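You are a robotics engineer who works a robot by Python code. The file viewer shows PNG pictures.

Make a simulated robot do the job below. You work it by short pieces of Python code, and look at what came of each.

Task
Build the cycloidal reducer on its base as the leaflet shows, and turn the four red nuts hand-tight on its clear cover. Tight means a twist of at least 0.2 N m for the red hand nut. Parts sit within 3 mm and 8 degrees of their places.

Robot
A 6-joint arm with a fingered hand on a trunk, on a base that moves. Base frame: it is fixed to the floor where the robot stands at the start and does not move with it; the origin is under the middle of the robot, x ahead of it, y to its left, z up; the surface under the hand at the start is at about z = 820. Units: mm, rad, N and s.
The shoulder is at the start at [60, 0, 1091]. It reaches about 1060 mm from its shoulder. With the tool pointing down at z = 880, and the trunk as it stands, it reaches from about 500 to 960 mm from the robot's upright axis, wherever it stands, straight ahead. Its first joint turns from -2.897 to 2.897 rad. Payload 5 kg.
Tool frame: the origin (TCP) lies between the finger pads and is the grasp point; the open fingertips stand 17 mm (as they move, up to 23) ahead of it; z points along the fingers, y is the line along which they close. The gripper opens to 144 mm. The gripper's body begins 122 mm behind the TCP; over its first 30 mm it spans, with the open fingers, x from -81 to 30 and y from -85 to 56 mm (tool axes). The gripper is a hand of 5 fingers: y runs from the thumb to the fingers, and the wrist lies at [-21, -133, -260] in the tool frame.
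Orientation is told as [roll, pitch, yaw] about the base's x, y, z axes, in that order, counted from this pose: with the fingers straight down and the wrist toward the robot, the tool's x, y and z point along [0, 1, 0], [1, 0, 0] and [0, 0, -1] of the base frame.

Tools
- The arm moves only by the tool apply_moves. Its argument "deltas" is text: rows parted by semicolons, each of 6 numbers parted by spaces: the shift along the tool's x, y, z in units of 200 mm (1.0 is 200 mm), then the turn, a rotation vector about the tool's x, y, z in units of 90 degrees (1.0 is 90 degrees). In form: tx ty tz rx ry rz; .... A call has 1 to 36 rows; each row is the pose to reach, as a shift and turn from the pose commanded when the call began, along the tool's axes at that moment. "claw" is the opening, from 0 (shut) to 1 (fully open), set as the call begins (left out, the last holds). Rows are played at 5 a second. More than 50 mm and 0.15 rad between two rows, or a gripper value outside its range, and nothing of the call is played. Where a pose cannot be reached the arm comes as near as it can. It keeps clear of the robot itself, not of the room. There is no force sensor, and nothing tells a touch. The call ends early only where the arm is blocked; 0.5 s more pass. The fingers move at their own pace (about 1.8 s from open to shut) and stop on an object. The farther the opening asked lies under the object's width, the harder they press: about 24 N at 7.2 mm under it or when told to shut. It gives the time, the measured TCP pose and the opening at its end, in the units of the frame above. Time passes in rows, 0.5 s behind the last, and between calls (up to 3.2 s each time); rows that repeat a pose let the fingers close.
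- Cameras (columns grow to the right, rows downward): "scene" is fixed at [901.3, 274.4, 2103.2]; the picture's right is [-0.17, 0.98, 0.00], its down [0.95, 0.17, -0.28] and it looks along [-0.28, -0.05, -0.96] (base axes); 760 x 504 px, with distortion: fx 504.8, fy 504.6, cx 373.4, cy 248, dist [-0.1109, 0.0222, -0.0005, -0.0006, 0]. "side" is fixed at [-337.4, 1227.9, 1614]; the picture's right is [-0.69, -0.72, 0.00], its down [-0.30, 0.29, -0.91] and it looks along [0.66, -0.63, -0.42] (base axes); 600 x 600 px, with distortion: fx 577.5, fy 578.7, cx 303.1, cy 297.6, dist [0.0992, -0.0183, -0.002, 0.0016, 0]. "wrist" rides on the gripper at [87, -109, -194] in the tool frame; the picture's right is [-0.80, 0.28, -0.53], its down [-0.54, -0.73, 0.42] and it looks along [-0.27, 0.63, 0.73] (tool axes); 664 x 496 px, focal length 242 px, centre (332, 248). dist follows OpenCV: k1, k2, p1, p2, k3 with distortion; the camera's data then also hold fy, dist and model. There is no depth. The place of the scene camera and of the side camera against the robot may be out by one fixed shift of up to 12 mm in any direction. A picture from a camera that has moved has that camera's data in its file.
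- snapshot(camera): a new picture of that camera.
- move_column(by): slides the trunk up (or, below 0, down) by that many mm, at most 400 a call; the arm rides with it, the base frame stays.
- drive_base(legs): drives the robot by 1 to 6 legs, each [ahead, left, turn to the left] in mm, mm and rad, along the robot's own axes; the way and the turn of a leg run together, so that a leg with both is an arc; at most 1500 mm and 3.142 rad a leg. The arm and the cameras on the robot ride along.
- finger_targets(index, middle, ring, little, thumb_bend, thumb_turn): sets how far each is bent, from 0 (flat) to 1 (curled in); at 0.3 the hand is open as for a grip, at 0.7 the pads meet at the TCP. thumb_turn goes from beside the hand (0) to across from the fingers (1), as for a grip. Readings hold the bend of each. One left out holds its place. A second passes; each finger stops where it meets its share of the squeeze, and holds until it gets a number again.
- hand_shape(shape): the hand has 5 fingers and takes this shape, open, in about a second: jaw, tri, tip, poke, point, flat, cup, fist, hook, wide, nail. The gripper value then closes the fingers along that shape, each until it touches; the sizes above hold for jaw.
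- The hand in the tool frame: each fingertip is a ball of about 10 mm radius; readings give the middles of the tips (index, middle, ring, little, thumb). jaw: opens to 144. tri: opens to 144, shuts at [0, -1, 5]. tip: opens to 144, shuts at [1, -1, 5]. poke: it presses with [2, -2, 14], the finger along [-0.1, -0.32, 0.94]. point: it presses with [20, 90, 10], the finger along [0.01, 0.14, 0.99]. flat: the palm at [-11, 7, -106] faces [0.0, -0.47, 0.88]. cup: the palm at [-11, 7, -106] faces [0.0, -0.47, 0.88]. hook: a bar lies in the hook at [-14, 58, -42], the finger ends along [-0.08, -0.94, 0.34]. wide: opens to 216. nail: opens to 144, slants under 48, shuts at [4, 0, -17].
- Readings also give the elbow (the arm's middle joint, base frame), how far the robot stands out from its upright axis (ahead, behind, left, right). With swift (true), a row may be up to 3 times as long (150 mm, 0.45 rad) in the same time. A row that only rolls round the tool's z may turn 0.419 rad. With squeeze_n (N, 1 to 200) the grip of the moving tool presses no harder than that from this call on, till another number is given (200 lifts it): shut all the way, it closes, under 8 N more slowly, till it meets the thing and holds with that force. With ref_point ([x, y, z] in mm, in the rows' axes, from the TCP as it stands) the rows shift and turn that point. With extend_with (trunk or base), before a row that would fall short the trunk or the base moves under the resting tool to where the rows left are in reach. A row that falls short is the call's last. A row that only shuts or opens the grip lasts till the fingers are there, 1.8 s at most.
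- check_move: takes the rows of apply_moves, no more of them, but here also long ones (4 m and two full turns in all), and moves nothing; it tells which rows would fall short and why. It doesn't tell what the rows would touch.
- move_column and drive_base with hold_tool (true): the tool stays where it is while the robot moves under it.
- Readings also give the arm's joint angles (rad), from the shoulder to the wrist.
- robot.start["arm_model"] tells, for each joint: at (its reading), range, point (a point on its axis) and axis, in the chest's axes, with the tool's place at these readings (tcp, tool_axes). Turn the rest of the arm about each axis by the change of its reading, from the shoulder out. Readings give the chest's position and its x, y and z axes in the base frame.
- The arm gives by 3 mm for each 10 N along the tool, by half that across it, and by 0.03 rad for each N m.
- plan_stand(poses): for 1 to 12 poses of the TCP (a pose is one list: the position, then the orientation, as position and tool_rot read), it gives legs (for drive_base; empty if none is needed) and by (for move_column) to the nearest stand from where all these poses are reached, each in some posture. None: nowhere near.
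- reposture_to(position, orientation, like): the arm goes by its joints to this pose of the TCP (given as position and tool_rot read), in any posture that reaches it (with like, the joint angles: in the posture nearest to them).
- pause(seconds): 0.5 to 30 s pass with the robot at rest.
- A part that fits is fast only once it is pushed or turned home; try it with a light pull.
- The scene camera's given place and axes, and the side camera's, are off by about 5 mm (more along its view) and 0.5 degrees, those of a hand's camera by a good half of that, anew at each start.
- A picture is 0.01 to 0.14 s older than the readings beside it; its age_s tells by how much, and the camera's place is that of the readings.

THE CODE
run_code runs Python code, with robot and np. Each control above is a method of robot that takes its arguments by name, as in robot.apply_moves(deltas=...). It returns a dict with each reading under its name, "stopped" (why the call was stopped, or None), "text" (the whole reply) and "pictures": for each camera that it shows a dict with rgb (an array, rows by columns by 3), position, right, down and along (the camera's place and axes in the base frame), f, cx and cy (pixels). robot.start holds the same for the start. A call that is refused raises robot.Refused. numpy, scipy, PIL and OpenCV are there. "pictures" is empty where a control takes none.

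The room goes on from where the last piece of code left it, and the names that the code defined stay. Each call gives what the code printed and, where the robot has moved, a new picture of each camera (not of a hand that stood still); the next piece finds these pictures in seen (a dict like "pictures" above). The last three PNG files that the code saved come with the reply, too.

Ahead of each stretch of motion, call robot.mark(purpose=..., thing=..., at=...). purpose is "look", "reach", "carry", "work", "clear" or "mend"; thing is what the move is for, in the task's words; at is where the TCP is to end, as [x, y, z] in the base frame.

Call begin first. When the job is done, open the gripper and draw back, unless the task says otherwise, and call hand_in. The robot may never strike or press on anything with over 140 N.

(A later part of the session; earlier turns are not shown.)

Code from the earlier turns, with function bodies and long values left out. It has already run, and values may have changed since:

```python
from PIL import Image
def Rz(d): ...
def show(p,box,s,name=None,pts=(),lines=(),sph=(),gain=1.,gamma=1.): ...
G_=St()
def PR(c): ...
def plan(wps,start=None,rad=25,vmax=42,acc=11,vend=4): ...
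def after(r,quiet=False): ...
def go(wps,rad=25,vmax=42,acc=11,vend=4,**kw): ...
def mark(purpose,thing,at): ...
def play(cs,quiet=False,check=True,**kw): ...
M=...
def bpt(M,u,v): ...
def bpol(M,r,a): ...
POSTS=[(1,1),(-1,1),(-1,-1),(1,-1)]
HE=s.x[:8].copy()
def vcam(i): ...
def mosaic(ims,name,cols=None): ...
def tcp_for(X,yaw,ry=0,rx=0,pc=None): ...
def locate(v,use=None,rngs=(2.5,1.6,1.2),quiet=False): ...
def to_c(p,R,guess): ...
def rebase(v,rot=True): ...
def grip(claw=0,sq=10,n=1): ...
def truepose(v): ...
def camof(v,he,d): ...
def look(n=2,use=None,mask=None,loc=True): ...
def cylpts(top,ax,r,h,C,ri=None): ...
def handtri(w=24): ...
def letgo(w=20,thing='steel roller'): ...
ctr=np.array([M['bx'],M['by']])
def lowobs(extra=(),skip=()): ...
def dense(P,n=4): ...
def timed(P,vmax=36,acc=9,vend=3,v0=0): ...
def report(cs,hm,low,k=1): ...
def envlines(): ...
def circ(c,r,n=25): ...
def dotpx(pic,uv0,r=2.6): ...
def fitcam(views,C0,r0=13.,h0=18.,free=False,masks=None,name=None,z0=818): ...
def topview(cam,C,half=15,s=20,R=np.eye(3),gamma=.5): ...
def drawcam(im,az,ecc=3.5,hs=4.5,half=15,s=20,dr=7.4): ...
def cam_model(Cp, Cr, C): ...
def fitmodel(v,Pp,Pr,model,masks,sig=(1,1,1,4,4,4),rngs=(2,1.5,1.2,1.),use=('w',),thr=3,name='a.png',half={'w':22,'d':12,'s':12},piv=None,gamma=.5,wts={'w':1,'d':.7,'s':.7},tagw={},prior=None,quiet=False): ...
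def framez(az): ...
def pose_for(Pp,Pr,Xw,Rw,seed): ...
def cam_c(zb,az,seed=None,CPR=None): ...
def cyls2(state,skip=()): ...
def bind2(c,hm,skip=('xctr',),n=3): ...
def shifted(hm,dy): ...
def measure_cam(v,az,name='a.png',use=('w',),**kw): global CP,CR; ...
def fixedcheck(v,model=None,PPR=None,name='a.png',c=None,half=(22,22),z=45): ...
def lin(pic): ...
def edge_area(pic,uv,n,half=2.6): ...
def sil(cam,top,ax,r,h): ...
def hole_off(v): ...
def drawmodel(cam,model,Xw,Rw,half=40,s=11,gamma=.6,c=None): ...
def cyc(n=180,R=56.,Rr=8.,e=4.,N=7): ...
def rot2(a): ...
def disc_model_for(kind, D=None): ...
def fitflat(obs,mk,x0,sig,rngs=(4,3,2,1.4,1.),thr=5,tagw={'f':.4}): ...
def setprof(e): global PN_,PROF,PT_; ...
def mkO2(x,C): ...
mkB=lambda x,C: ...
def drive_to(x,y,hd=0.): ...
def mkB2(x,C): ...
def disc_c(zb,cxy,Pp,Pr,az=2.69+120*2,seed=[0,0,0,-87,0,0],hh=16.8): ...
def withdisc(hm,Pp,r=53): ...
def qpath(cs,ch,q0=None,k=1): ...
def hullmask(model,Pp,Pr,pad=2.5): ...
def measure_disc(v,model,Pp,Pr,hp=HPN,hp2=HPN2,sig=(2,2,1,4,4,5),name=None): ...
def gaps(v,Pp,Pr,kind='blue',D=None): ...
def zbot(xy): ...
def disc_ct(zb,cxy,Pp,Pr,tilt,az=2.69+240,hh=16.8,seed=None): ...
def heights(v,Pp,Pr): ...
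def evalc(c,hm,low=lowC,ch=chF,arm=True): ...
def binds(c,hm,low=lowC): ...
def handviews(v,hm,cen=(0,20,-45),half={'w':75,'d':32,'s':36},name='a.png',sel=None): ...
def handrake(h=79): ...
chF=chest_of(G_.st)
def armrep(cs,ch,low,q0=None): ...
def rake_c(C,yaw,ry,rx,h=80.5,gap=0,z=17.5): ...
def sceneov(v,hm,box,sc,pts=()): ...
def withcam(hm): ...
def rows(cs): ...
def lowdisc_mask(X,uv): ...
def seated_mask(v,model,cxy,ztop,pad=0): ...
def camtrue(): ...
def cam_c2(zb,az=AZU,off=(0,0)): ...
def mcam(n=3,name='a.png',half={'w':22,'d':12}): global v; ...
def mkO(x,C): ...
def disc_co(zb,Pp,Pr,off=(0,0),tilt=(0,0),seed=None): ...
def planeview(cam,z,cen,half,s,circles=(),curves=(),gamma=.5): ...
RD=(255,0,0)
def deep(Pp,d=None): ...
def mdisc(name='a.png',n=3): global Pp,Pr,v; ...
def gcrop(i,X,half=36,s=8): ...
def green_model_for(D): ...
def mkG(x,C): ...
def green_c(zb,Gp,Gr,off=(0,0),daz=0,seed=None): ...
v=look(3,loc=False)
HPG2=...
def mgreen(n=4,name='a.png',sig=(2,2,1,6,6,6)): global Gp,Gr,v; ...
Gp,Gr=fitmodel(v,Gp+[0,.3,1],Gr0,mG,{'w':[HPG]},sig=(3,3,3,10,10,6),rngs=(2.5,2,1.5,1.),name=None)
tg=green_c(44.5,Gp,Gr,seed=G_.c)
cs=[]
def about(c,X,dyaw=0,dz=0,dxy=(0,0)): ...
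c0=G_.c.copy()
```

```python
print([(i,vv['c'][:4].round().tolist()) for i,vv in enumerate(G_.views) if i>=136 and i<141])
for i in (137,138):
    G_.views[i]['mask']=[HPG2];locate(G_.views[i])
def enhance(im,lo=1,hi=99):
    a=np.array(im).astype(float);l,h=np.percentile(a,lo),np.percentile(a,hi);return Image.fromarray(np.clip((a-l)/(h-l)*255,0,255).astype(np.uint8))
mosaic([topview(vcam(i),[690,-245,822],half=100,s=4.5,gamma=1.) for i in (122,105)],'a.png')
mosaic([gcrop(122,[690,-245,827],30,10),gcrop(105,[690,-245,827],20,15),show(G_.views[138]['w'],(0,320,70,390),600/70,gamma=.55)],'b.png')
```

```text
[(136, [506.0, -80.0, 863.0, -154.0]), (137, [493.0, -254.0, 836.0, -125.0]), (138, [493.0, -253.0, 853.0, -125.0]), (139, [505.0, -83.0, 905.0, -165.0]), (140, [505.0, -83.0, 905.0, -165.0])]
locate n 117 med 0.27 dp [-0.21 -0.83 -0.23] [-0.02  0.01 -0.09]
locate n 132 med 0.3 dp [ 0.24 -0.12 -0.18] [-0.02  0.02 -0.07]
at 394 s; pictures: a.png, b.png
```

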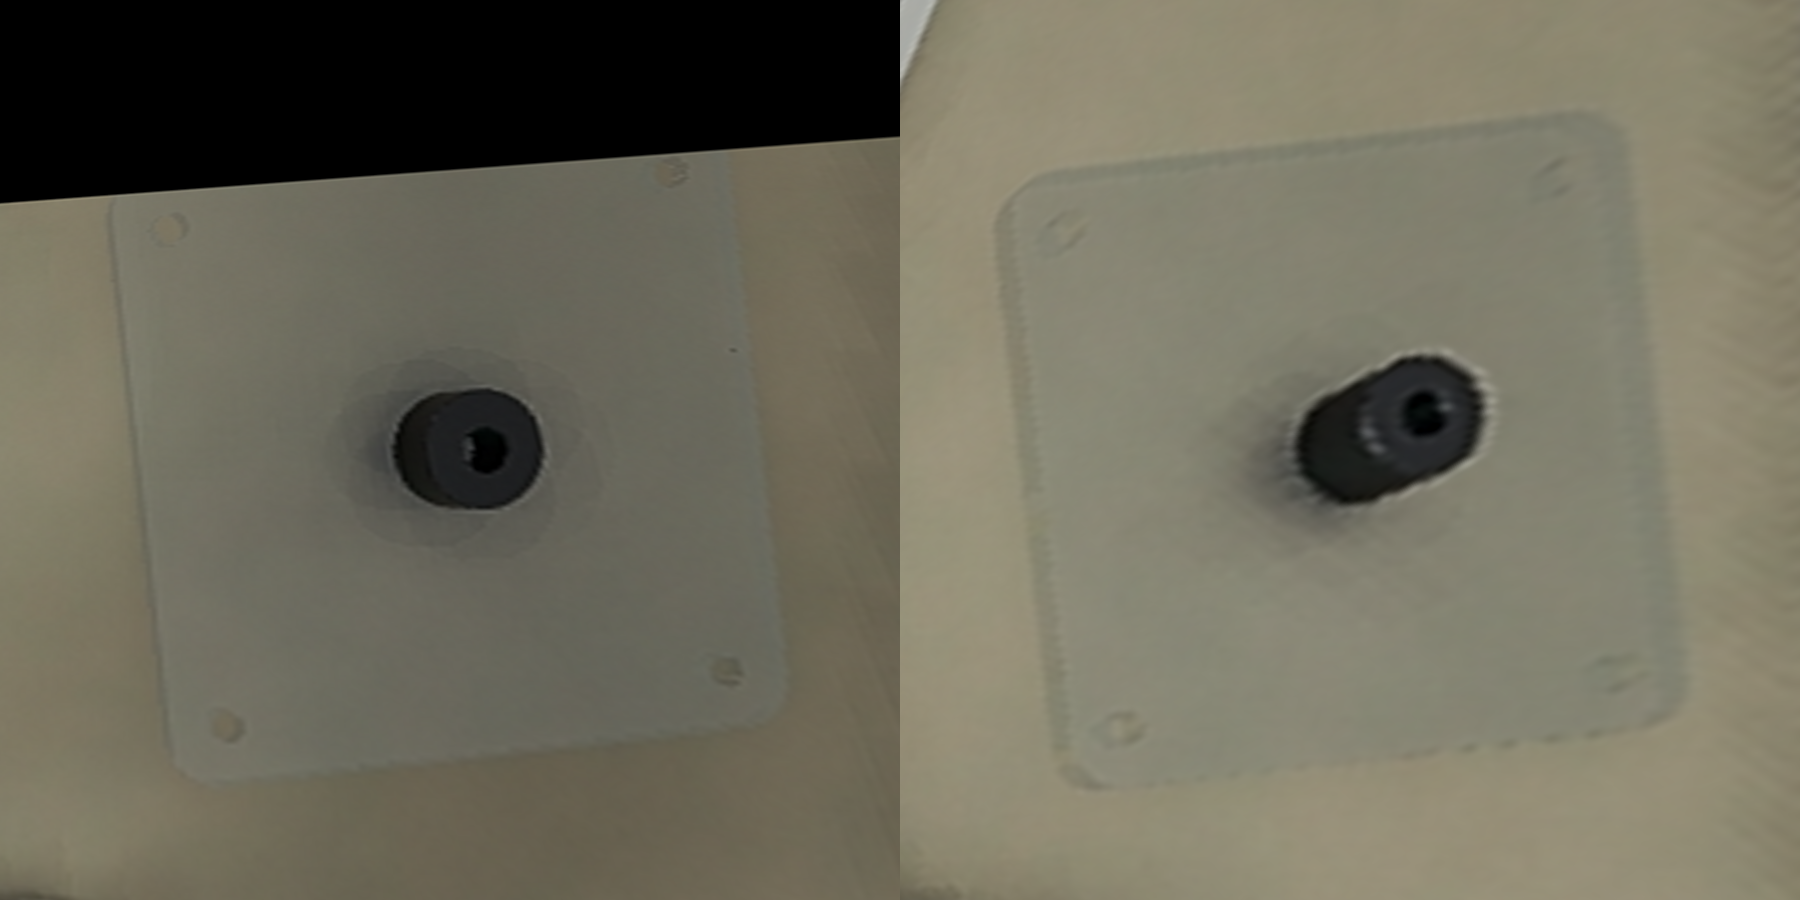

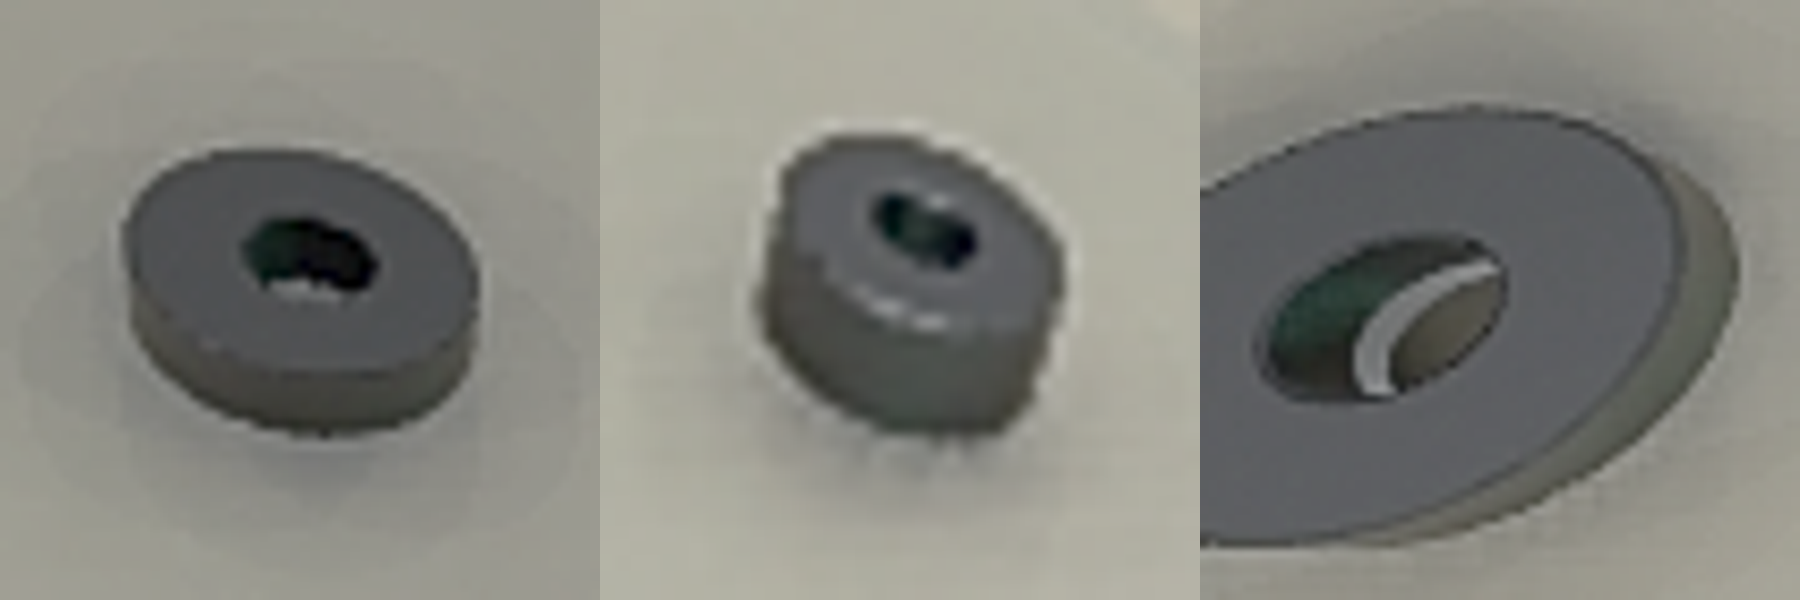

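```python
def cover_model_for(D):
    # origin: knob top centre; u,w along the sides; third axis down
    def model(Pp,Pr,C):
        Cl=(C-Pp)@Pr;X=[];T=[];tag=[];zt=D['kh']
        Xk,Tk,tk=cylpts(np.zeros(3),np.array([0,0,1.]),D['kr'],D['kh'],Cl,None);X.append(Xk);T.append(Tk);tag+=['k']*len(Xk)
        def add(xy,z,tt,tg): X.append(np.c_[xy,np.full(len(xy),z)]);T.append(np.c_[tt,np.zeros(len(xy))]);tag.extend(tg)
        fc=lambda Q,N:((Cl[:2]-Q)*N).sum(1)/np.linalg.norm(Cl[:2]-Q,axis=1)
        a=np.linspace(0,2*np.pi,12,endpoint=False);U=np.c_[np.cos(a),np.sin(a)];V=np.c_[-np.sin(a),np.cos(a)]
        add(D['bore']*U,0,V,['i']*12)
        a=np.linspace(0,2*np.pi,24,endpoint=False);U2=np.c_[np.cos(a),np.sin(a)];V2=np.c_[-np.sin(a),np.cos(a)];add(D['kr']*U2,0,V2,np.where(fc(D['kr']*U2,U2)>.5,'u','x'))
        Q=[];N=[]
        for j in range(4):
            Rm=rot2(90*j);n=Rm@[1,0]
            for t in np.linspace(-1,1,17): Q.append(Rm@[D['hs'],t*(D['hs']-D['rc']-2)]);N.append(n)
            for b in np.radians([15,35,55,75]): n2=Rm@[np.cos(b),np.sin(b)];Q.append(Rm@np.array([1,1.])*(D['hs']-D['rc'])+D['rc']*n2);N.append(n2)
        Q=np.array(Q);N=np.array(N);Tt=np.c_[-N[:,1],N[:,0]];f=fc(Q,N)
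        add(Q,zt,Tt,np.where(f<-.03,'o','x'));add(Q,zt+D['th'],Tt,np.where(f>.03,'b','x'))
        for j in range(4):
            xy=rot2(90*j)@np.array([56.,56.])+D['hr']*U;add(xy,zt,V,['h']*12)
        return Pp+np.vstack(X)@Pr.T,np.vstack(T)@Pr.T,np.array(tag)
    return model
KC=['kh','th','kr','bore','hs','rc','hr']
def mkC(x,C): return cover_model_for(dict(zip(KC,x[4:])))(np.array([x[0],x[1],x[3]+x[4]]),framez(x[2]),C)
obs=[(vcam(i),G_.views[i]['w'],[],1) for i in (101,105,116,122,126,137,138)]
xc=fitflat(obs,mkC,[690,-245,6.35,821,14,4,13,4.6,68,10,3.7],[5,5,3,2,3,1.5,2,1,2,3,1],rngs=(2.5,2,1.4,1.),thr=2,tagw={'h':.3})
DC=dict(zip(KC,xc[4:]));mC=cover_model_for(DC)
mosaic([drawmodel(vcam(i),mC,[xc[0],xc[1],xc[3]+xc[4]],framez(xc[2]),half=h,s=450/h,gamma=1) for i,h in ((122,100),(105,75))],'a.png')
```

```text
fit [ 690.32 -245.55    6.47  821.68   13.46    5.55   12.8     4.68   68.81    9.94    3.5 ] med 0.57 [176, 193, 92, 164, 80, 82, 125]
at 394 s; pictures: a.png
```

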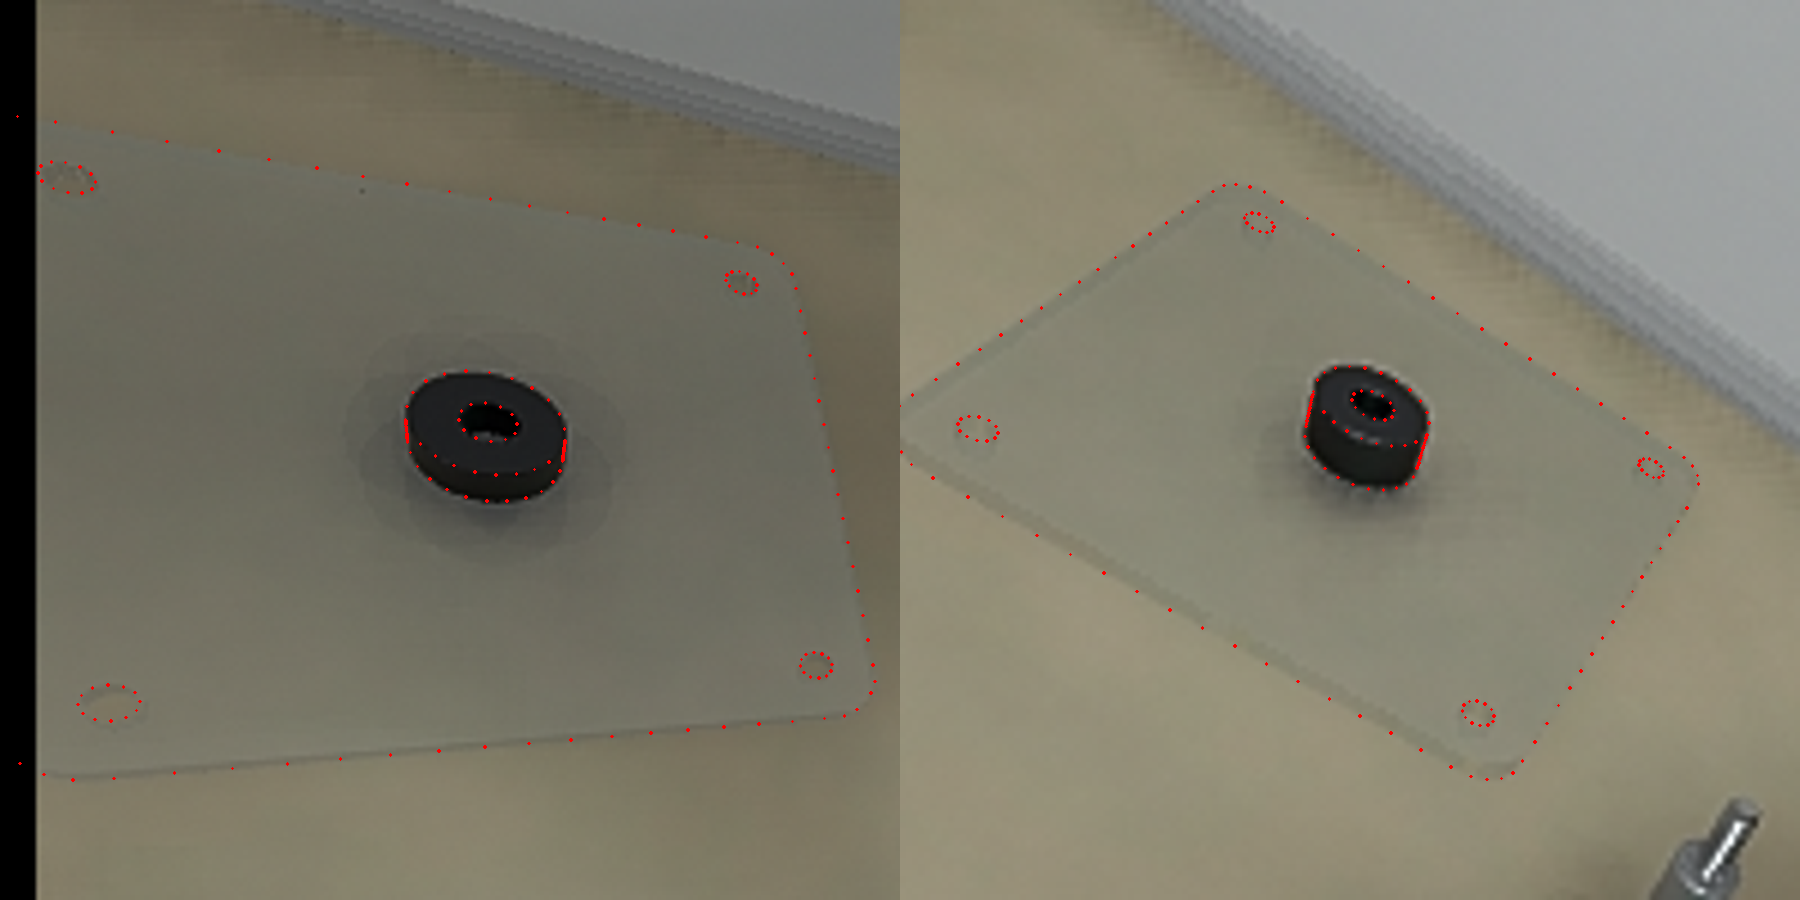

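```python
CV=xc[:2].copy();zKt=xc[3]+xc[4]
c0=G_.c.copy();mark('clear','green carrier',[525,-100,945])
r=go([c0+[0,0,45,0,-2,1],[528,-103,948,-155,0,0]],rad=20,vmax=30)
cg=tcp_for(np.r_[CV,zKt],-128.5,0,1.5,np.array([.3,1.2,9.0]));mark('reach','clear cover',cg)
r=robot.hand_shape(shape='tri');after(r,True)
lowK=lowobs(skip=('c1','c2','orange','green','knob'))
cs=plan([[640,-205,935,-135,0,1],cg+[0,0,40,0,0,0],cg+[0,0,16,0,0,0]],rad=[70,25],vmax=36,acc=9,vend=3)
report(cs,handtri(60),lowK);Q=armrep(cs,chF,lowK)
r=play(cs,claw=36/144,squeeze_n=12);print(r['fingertips'])
v=look(6,loc=False);p,R=truepose(v)
HPK=np.array([[301,335],[305,318],[316,311],[335,314],[343,322],[352,285],[345,288],[335,292],[320,282],[324,266],[340,238],[385,185],[400,172],[470,195],[664,280],[664,496],[600,496],[420,345],[370,372],[330,366],[305,350]])
Kp=R.T@(np.r_[CV,zKt]-p);Kr=R.T@framez(xc[2]);print(Kp)
Kp,Kr=fitmodel(v,Kp,Kr,mC,{'w':[HPK]},sig=(2,2,1,.7,.7,2),rngs=(2.5,1.5,1.),half={'w':100},thr=2,tagw={'h':.3},gamma=.8);print(Kp,p+R@Kp,p)
```

```text
t 396.1 v 146 cmd [ 528. -103.  948. -155.    0.    0.] err [-2.9 -2.   1.5] [-0.23  0.08  0.02] w 22.6 stop None q [-0.04, 0.199, 0.0, 1.92, -0.895, 1.997, 2.147] chest [100.4, -47.4, 1050.7]
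[39, 38, 36, 37, 46, 63, 81, 82, 71, 57, 42, 31, 25] steps [31.66  0.07]
arm [241, 235, 225, 213, 202, 191, 180, 169, 157, 144, 134, 127, 124]
max dq [0.03 0.04 0.   0.05 0.03 0.04 0.07] min [-0.03  0.22  0.    1.54 -1.04  1.63  1.79] max [ 0.14  0.61  0.    1.9  -0.9   1.99  2.13]
t 400.7 v 146 cmd [ 690.69 -244.61  860.17 -128.5     0.      1.5 ] err [-2.99 -2.09  0.63] [-0.38  0.09 -0.3 ] w 34.2 stop None q [0.145, 0.606, 0.0, 1.552, -1.031, 1.634, 1.833] chest [100.0, -49.1, 1050.5]
[[11.8, 27.9, 6.6], [-12.0, 27.6, 6.6], [-34.9, -9.7, -78.5], [-51.0, -12.6, -87.0], [0.2, -28.2, 5.1]]
[ 0.43 -1.36 25.82]
fit x [ 0.05  0.11 -0.3   0.19  0.03  0.03] sd [0.13 0.15 0.31 0.29 0.36 0.15] n [125] cost 0.05
[ 0.48 -1.25 25.52] [ 690.29 -245.68  835.43] [ 688.77 -246.71  860.92]
at 401 s; pictures: scene, wrist, side, a.png
```

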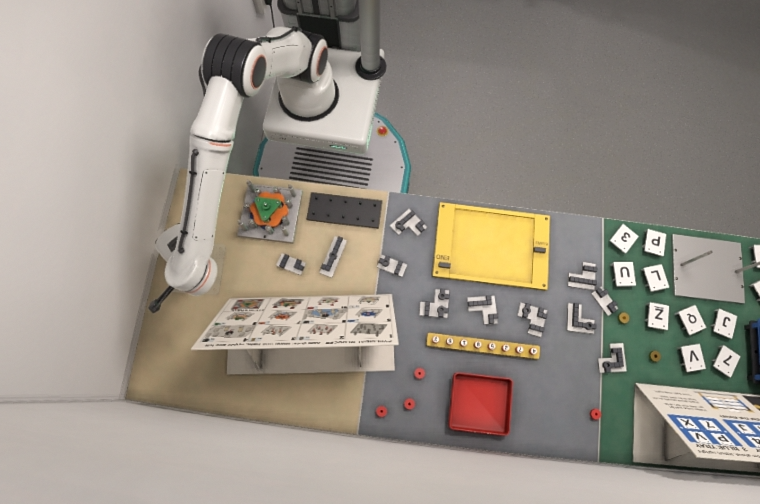

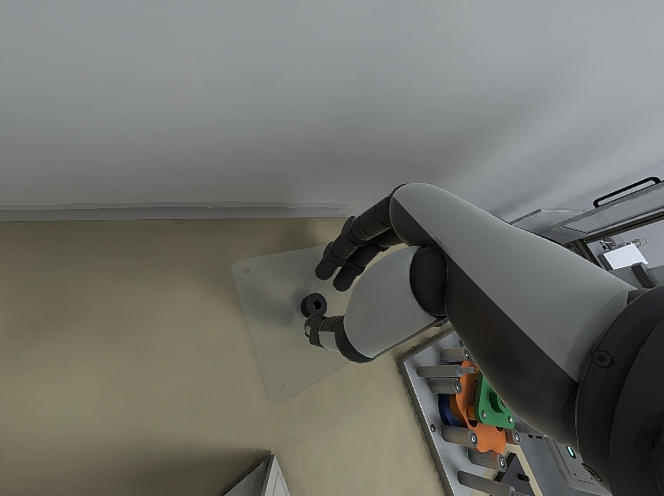

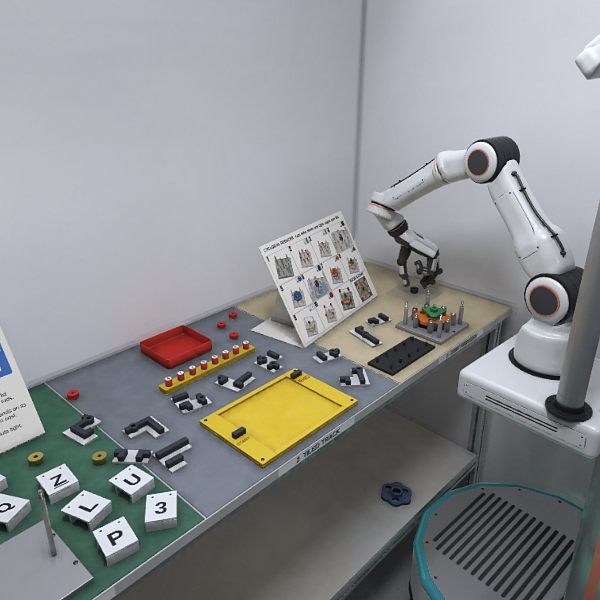

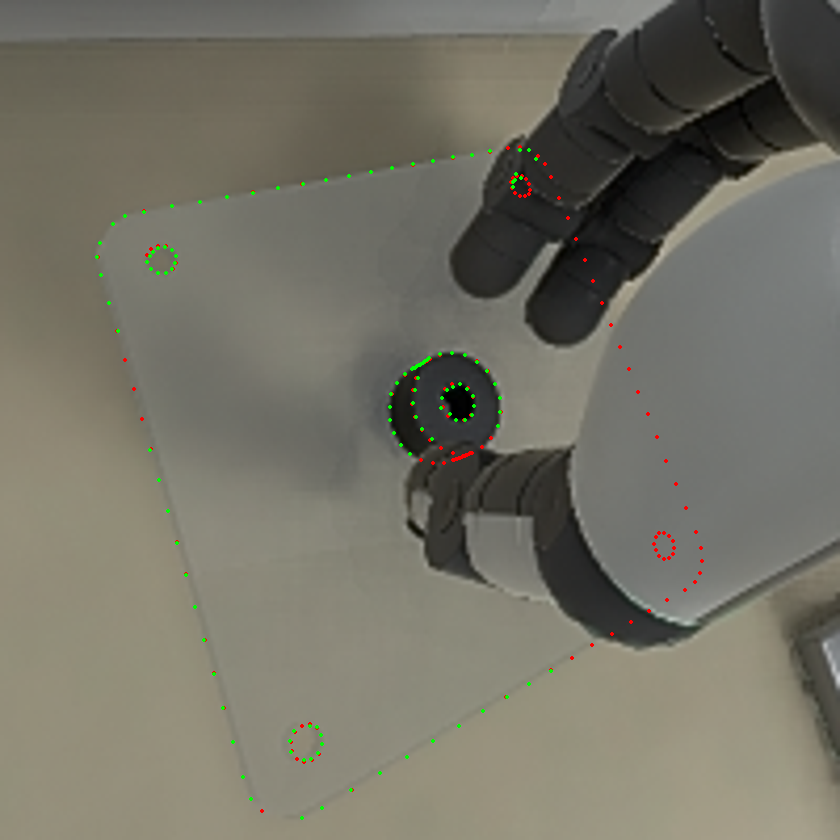

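```python
d=R@(Kp-[.2,1.3,8.0]);c0=G_.c.copy();print(d)
cs=[c0+np.r_[d[:2]*min(1,2.2*t),d[2]*t,0,0,0] for t in (.15,.45,.75,.92,1)]
r=play(cs,check=False);print(r['fingertips'][0],r['fingertips'][1],r['fingertips'][4])
v=look(4,loc=False);p,R=truepose(v)
Kp,Kr=fitmodel(v,R.T@(np.r_[CV,835.3]-p),R.T@framez(xc[2]),mC,{'w':[HPK]},sig=(2,2,1,.7,.7,2),rngs=(2.5,1.5,1.),half={'w':40},thr=2,tagw={'h':.3},gamma=.6);print(Kp,p+R@Kp,p)
```

```text
[  2.06   2.06 -17.47]
t 402.1 v 147 cmd [ 692.75 -242.55  842.7  -128.5     0.      1.5 ] err [-1.55 -1.85  1.4 ] [-0.38  0.09 -0.3 ] w 34.2 stop None q [0.141, 0.634, 0.0, 1.552, -1.019, 1.604, 1.864] chest [100.0, -49.1, 1050.5]
[11.8, 27.9, 6.6] [-12.0, 27.6, 6.6] [0.2, -28.2, 5.1]
fit x [ 0.01 -0.6  -0.16  0.09 -0.08  0.  ] sd [0.13 0.13 0.29 0.29 0.35 0.15] n [134] cost 0.08
[-0.02  1.61  8.84] [ 690.7  -245.1   835.47] [ 691.6  -243.98  844.35]
at 402 s; pictures: scene, wrist, side, a.png
```

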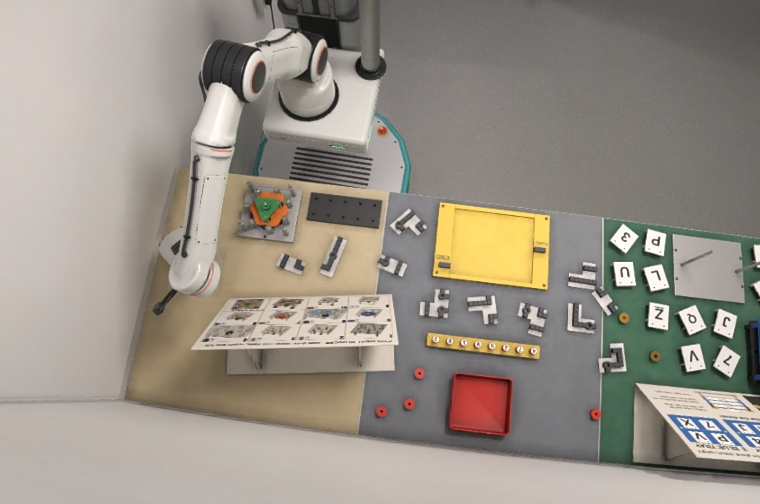

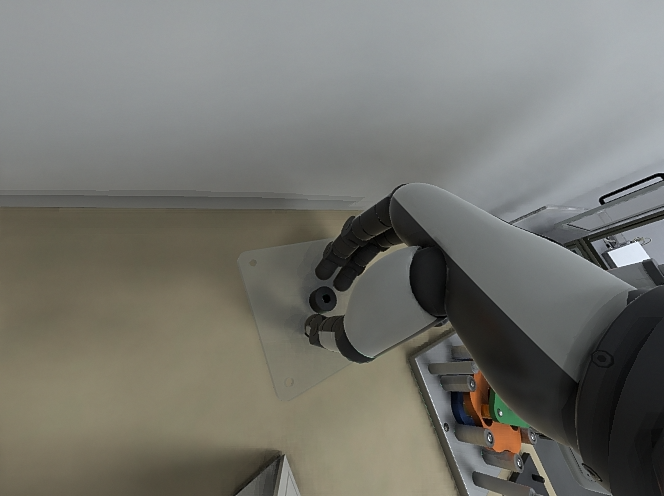

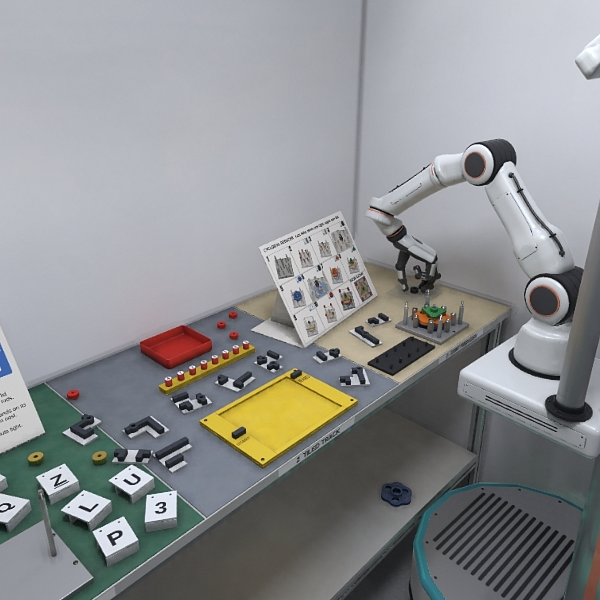

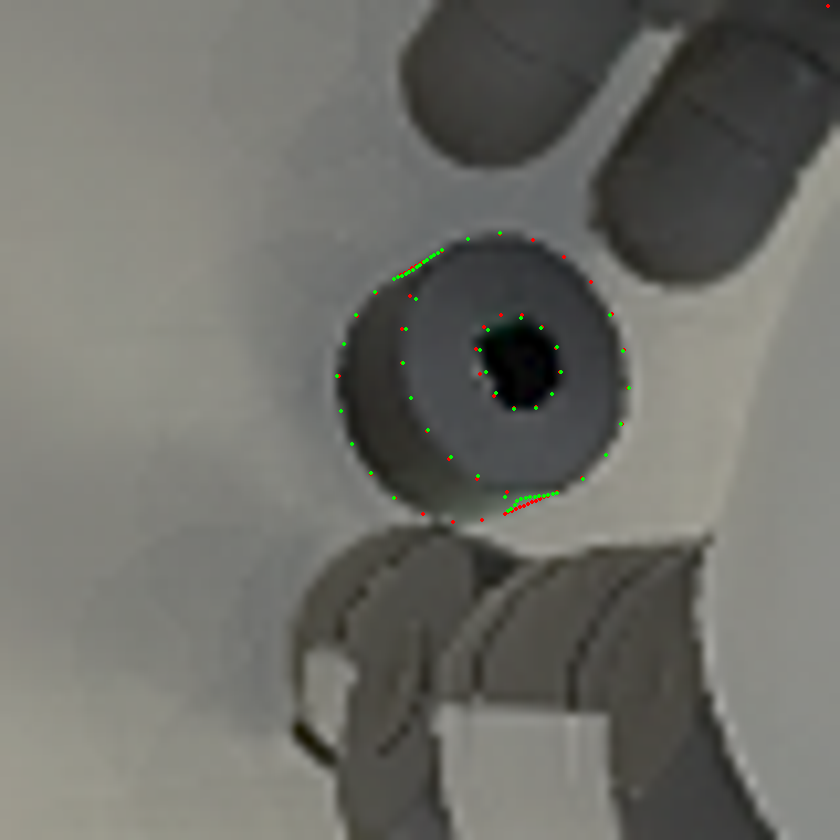

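```python
c=G_.c.copy();c[2]-=1.0
r=play([c],check=False)
r=grip(0,12,3);print(r['fingertips'][1])
def cover_c(zb,Kp,Kr,off=(0,0),daz=0,seed=None): return pose_for(Kp,Kr,np.r_[ctr+off,M['bz']+zb+DC['kh']+5],framez(2.69+daz),np.array([0,0,0,-132,0,0.]) if seed is None else seed)
mark('carry','clear cover',cover_c(55,Kp,Kr))
c0=G_.c.copy()
r=play([c0+[0,0,dz,0,0,0] for dz in (2.5,6,11,16,19)],check=False);print(r['fingertips'][0],r['fingertips'][1],r['fingertips'][4])
v=look(4,loc=False);p,R=truepose(v)
HPK2=np.array([[304,330],[307,312],[316,304],[333,306],[343,314],[350,290],[345,297],[335,296],[321,288],[324,268],[340,238],[385,185],[400,172],[470,195],[664,280],[664,496],[600,496],[420,345],[370,368],[330,358],[307,342]])
Kp,Kr=fitmodel(v,Kp,Kr,mC,{'w':[HPK2]},sig=(2,2,2,4,4,4),rngs=(4,3,2,1.5,1.),half={'w':105,'d':35},thr=2,tagw={'h':.3},gamma=.8);print(Kp,(R@Kr).round(3))
```

```text
t 402.6 v 148 cmd [ 692.75 -242.55  841.7  -128.5     0.      1.5 ] err [-1.45 -3.25  0.4 ] [-0.38  0.09 -0.3 ] w 34.2 stop None q [0.141, 0.635, 0.0, 1.552, -1.019, 1.602, 1.866] chest [100.0, -49.1, 1050.5]
t 404.1 v 148 cmd [ 692.75 -242.55  841.7  -128.5     0.      1.5 ] err [-1.45 -3.35  0.3 ] [-0.38  0.09 -0.3 ] w 14.6 stop None q [0.141, 0.635, 0.0, 1.552, -1.019, 1.602, 1.866] chest [100.0, -49.1, 1050.5]
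[12.2, 17.5, 5.9] [0.5, -19.1, 3.8]
[-12.7, 18.7, 6.1]
t 405.6 v 148 cmd [ 692.75 -242.55  860.7  -128.5     0.      1.5 ] err [-2.05 -2.35  1.5 ] [-0.42  0.04 -0.42] w 14.4 stop None q [0.141, 0.609, 0.0, 1.545, -1.031, 1.641, 1.833] chest [100.0, -49.1, 1050.5]
[12.2, 17.5, 5.9] [-12.7, 18.7, 6.1] [0.5, -19.1, 3.8]
fit x [-0.37  0.08 -0.56 -0.2   0.71  0.5 ] sd [0.15 0.15 0.34 0.42 0.49 0.18] n [111] cost 0.07
[-0.39  1.69  8.28] [[ 0.99  0.1   0.01]
 [ 0.1  -0.99 -0.01]
 [ 0.01  0.01 -1.  ]]
at 406 s; pictures: scene, wrist, side, a.png
```

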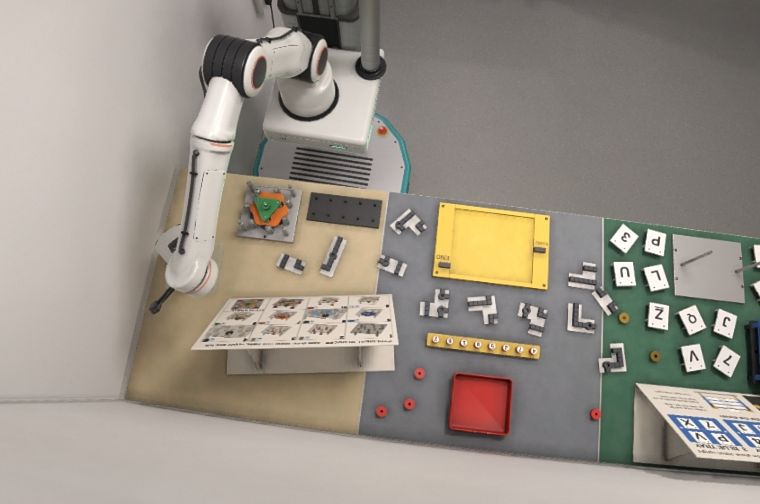

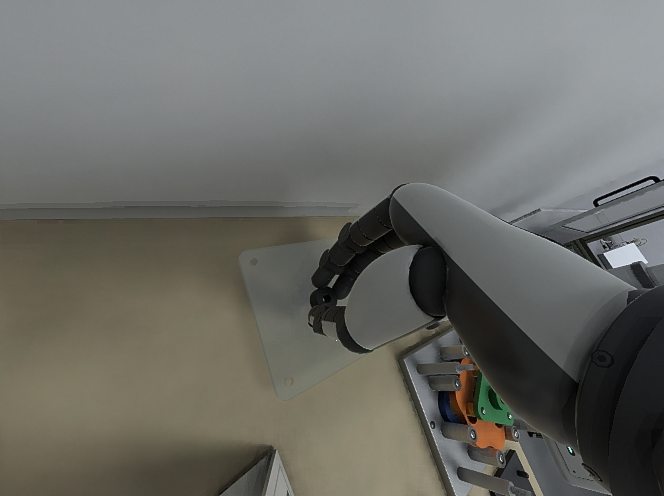

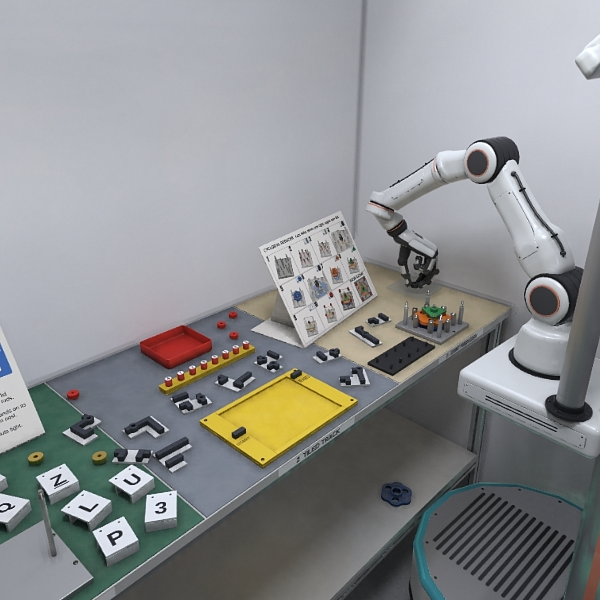

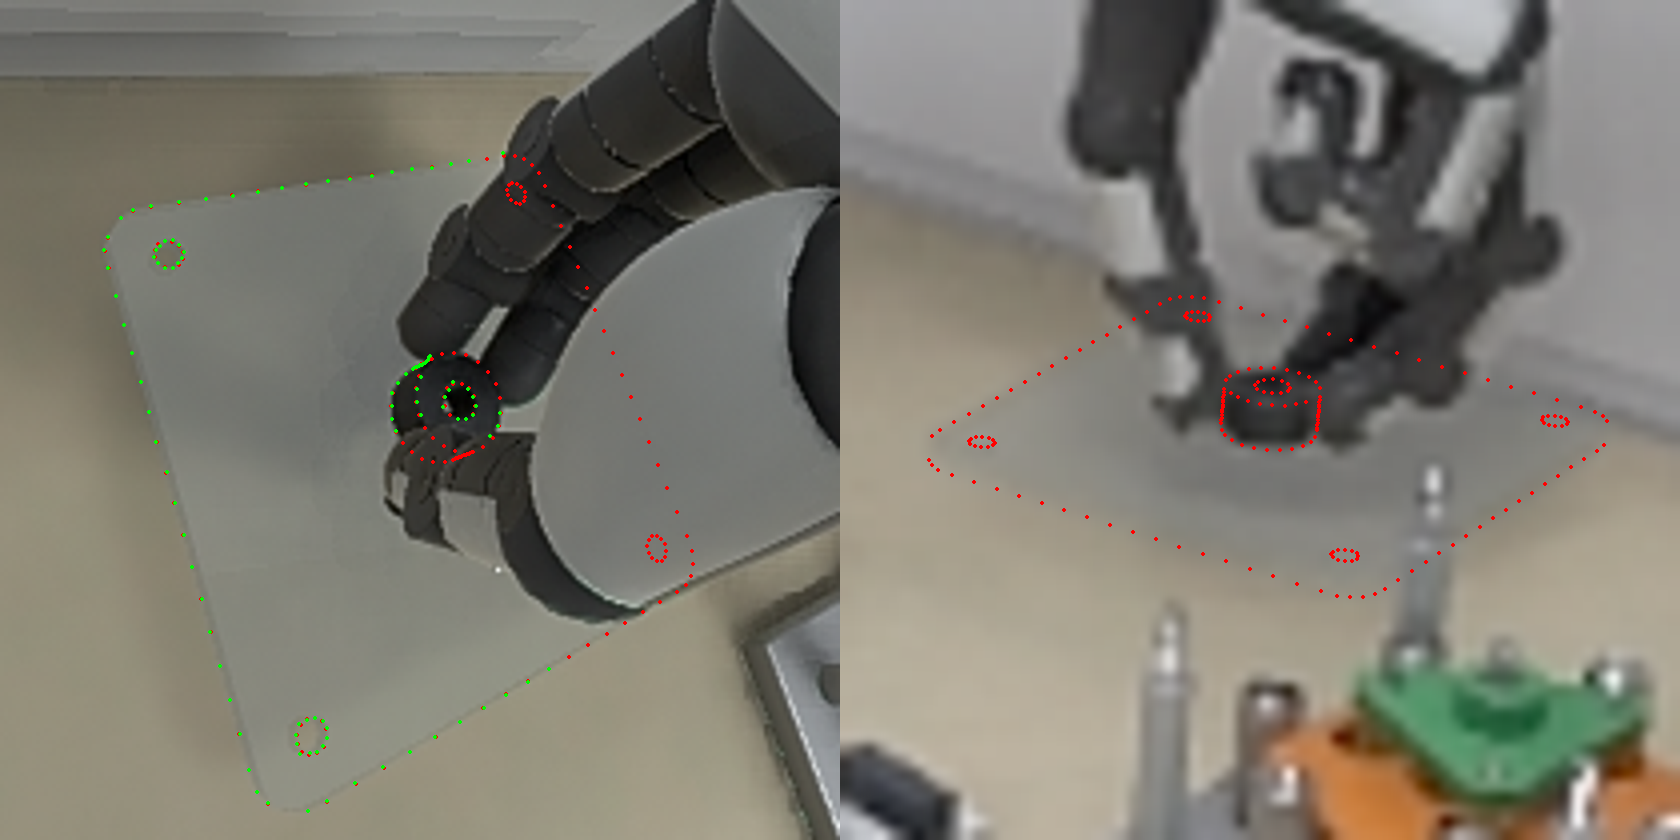

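```python
hov=cover_c(76,Kp,Kr);print(hov)
c0=G_.c.copy()
cs=plan([[686,-240,950,-129,0,1.5],hov+[0,0,17,0,0,0],hov],rad=[42,16],vmax=30,acc=6,vend=3)
def cover_clear(c):
    p,R=PR(c);X=p+R@Kp;Rw=R@Kr;out=[]
    for a,b in POSTS:
        l=(np.r_[bpt(M,a*56,b*56),M['bz']+70.4]-X)@Rw;h=np.linalg.norm(np.maximum(np.abs(l[:2])-69,0));out.append(np.hypot(h,max(l[2]-18.5,0)))
    return round(min(out),1)
print([cover_clear(c) for c in cs]);Q=armrep(cs,chF,lowK)
r=play(cs);print(r['fingertips'][0],r['fingertips'][1],r['fingertips'][4])
HPK3=np.array([[300,335],[304,308],[316,300],[308,295],[310,284],[318,280],[322,266],[340,236],[385,183],[400,170],[470,193],[664,278],[664,496],[600,496],[420,347],[370,371],[330,361],[305,345]])
def mcover(n=6,name='a.png',sig=(1,1,1,2,2,3)):
    global v,Kp,Kr
    v=look(n,loc=False)
    Kp,Kr=fitmodel(v,Kp,Kr,mC,{'w':[HPK2]},sig=sig,rngs=(1.5,1.2,1.),half={'w':105},thr=2,tagw={'h':.2},gamma=.8,name=name)
    v['mask']=[HPK3];locate(v);p,R=truepose(v);Rw=R@Kr;Xb=p+R@Kp+Rw@[0,0,DC['kh']+5]
    print('Kp',Kp,'bottom-ctr',Xb[:2]-ctr,'zb',round(Xb[2]-M['bz'],1),'daz',round(np.degrees(np.arctan2(Rw[1,0],Rw[0,0]))-2.69,2),'tilt',np.degrees(Rw[:2,2]),'true-cmd',to_c(p,R,G_.c)-G_.c)
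    H=[Xb+Rw@[a*56,-b*56,0]-np.r_[bpt(M,a*56,b*56),M['bz']] for a,b in POSTS];print(np.array(H))
mcover()
```

```text
[ 509.59  -85.22  930.94 -132.12   -0.5     1.29]
[np.float64(64.2), np.float64(63.4), np.float64(62.3), np.float64(61.1), np.float64(58.3), np.float64(52.3), np.float64(44.8), np.float64(35.9), np.float64(26.5), np.float64(23.5), np.float64(23.5), np.float64(23.4), np.float64(23.3), np.float64(23.1), np.float64(23.0), np.float64(22.8), np.float64(22.3), np.float64(17.9), np.float64(10.3), np.float64(5.6)]
arm [125, 131, 140, 150, 159, 169, 179, 187, 195, 205, 217, 231, 245, 257, 267, 274, 275, 276, 276, 277]
max dq [0.04 0.05 0.   0.07 0.02 0.04 0.04] min [-0.16  0.07  0.    1.51 -1.08  1.65  1.7 ] max [ 0.14  0.61  0.    2.1  -0.92  1.83  2.05]
t 410.1 v 149 cmd [ 509.59  -85.22  930.94 -132.12   -0.5     1.29] err [-1.69 -0.38  0.96] [-0.21 -0.02  0.11] w 14.1 stop None q [-0.162, 0.08, 0.0, 2.107, -0.923, 1.784, 2.046] chest [100.1, -48.5, 1050.0]
[12.2, 17.5, 5.9] [-12.7, 18.7, 6.1] [0.5, -19.1, 3.8]
fit x [-0.32  0.26  0.96 -1.61  0.3  -0.59] sd [0.13 0.14 0.32 0.4  0.48 0.18] n [108] cost 0.12
locate n 299 med 0.15 dp [0.38 0.17 0.59] [0.03 0.   0.01]
Kp [-0.71  1.95  9.24] bottom-ctr [-1.28 -1.13] zb 76.6 daz 0.6 tilt [-0.85 -1.52] true-cmd [-0.61 -0.67  1.59  0.02  0.07 -0.1 ]
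[[-1.93 -0.6  74.28]
 [-1.85 -1.76 76.12]
 [-0.64 -1.66 78.99]
 [-0.72 -0.5  77.16]]
at 410 s; pictures: scene, wrist, side, a.png
```

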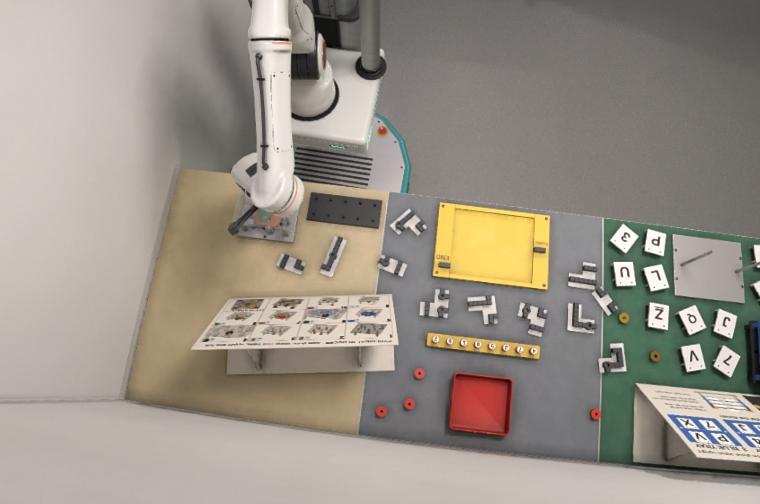

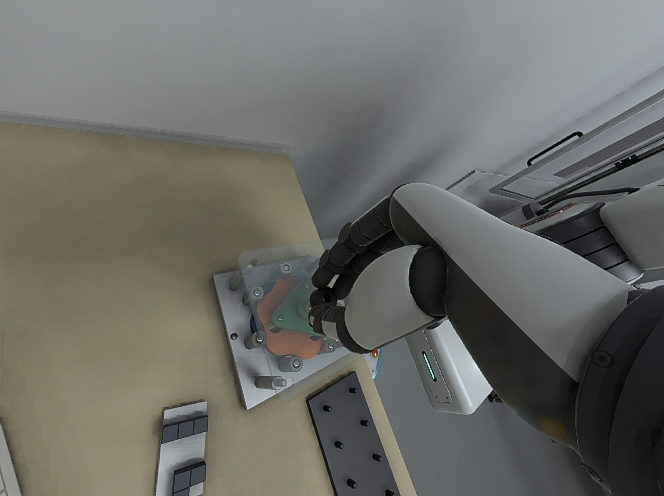

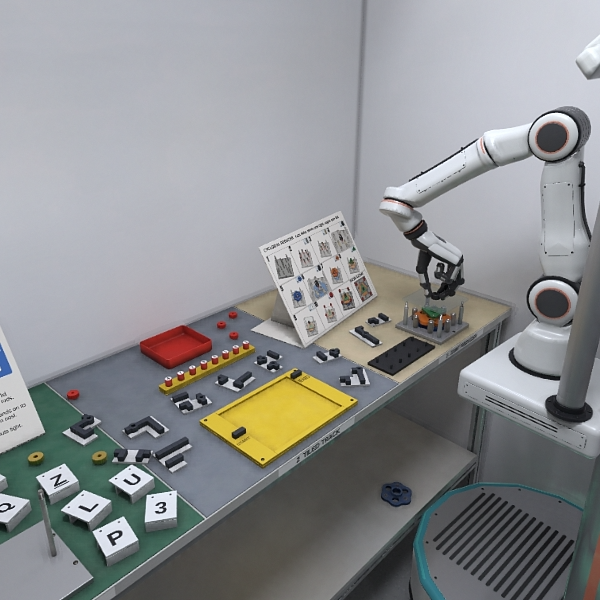

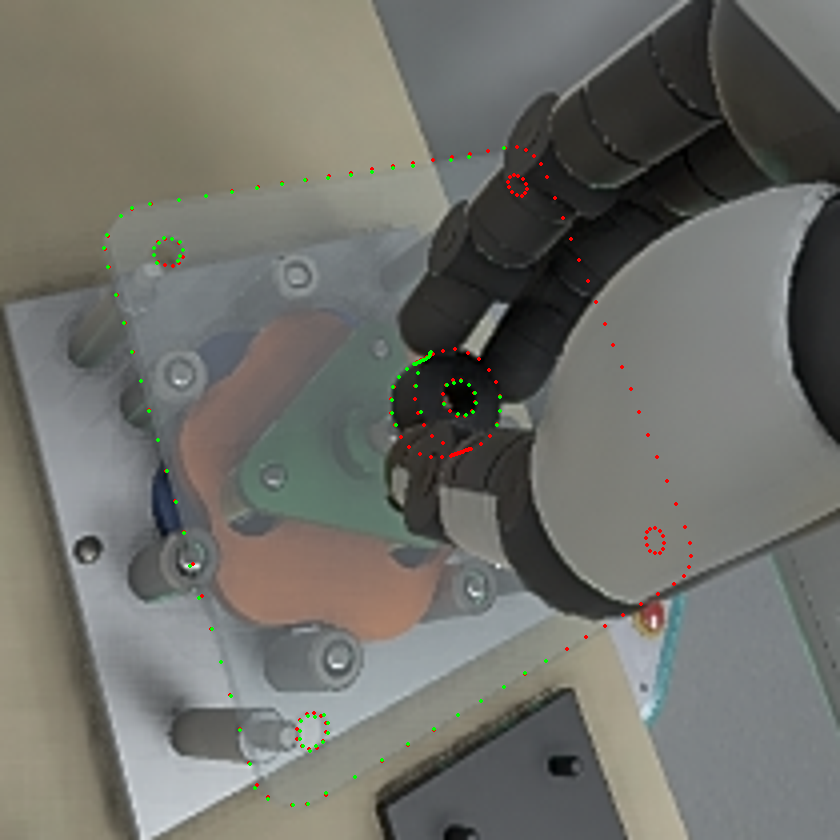

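```python
import inspect
rebase(v)
c1=cover_c(73.2,Kp,Kr,seed=G_.c);print(G_.c,c1)
# use half of the noisy tilt correction
c1b=c1.copy();c1b[4:]=(G_.c[4:]+c1[4:])/2
p,R=PR(c1b);Xb=p+R@Kp+(R@Kr)@[0,0,DC['kh']+5];c1b[:3]+=np.r_[ctr,M['bz']+73.2]-Xb
print(c1b)
mark('carry','clear cover',c1b-[0,0,18,0,0,0])
play(list(np.linspace(G_.c,c1b,3)[1:]))
mcover()
cam=camof(v,HE,v['dp'])
ims=[planeview(cam,M['bz']+70.4,bpt(M,a*56,b*56),12,18,circles=[(*bpt(M,a*56,b*56),3,(0,255,0))],gamma=.7) for a,b in POSTS]
mosaic(ims,'b.png')
```

```text
true-cmd [-0.61 -0.67  1.59  0.02  0.07 -0.1 ]
[ 508.97  -85.89  932.53 -132.1    -0.43    1.19] [ 509.85  -85.51  929.15 -132.73   -0.82    2.89]
[ 510.06  -85.14  929.12 -132.73   -0.62    2.04]
t 410.7 v 150 cmd [ 510.06  -85.14  929.12 -132.73   -0.62    2.04] err [-0.86 -0.56 -0.12] [-0.18  0.03  0.03] w 14.1 stop None q [-0.157, 0.08, 0.0, 2.11, -0.908, 1.766, 2.056] chest [100.1, -48.5, 1050.0]
fit x [-0.15  0.11  0.32  0.02  0.28 -0.08] sd [0.13 0.15 0.31 0.4  0.47 0.18] n [107] cost 0.12
locate n 295 med 0.15 dp [-0.08 -0.04  0.37] [ 0.03  0.02 -0.  ]
Kp [-0.86  2.05  9.56] bottom-ctr [-0.71 -0.05] zb 73.0 daz 0.15 tilt [-0.26 -1.15] true-cmd [-0.58  0.08  0.16  0.1   0.1  -0.19]
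[[-0.87  0.07 71.63]
 [-0.85 -0.21 72.25]
 [-0.56 -0.17 74.47]
 [-0.58  0.11 73.85]]
at 411 s; pictures: scene, wrist, side, a.png, b.png
```

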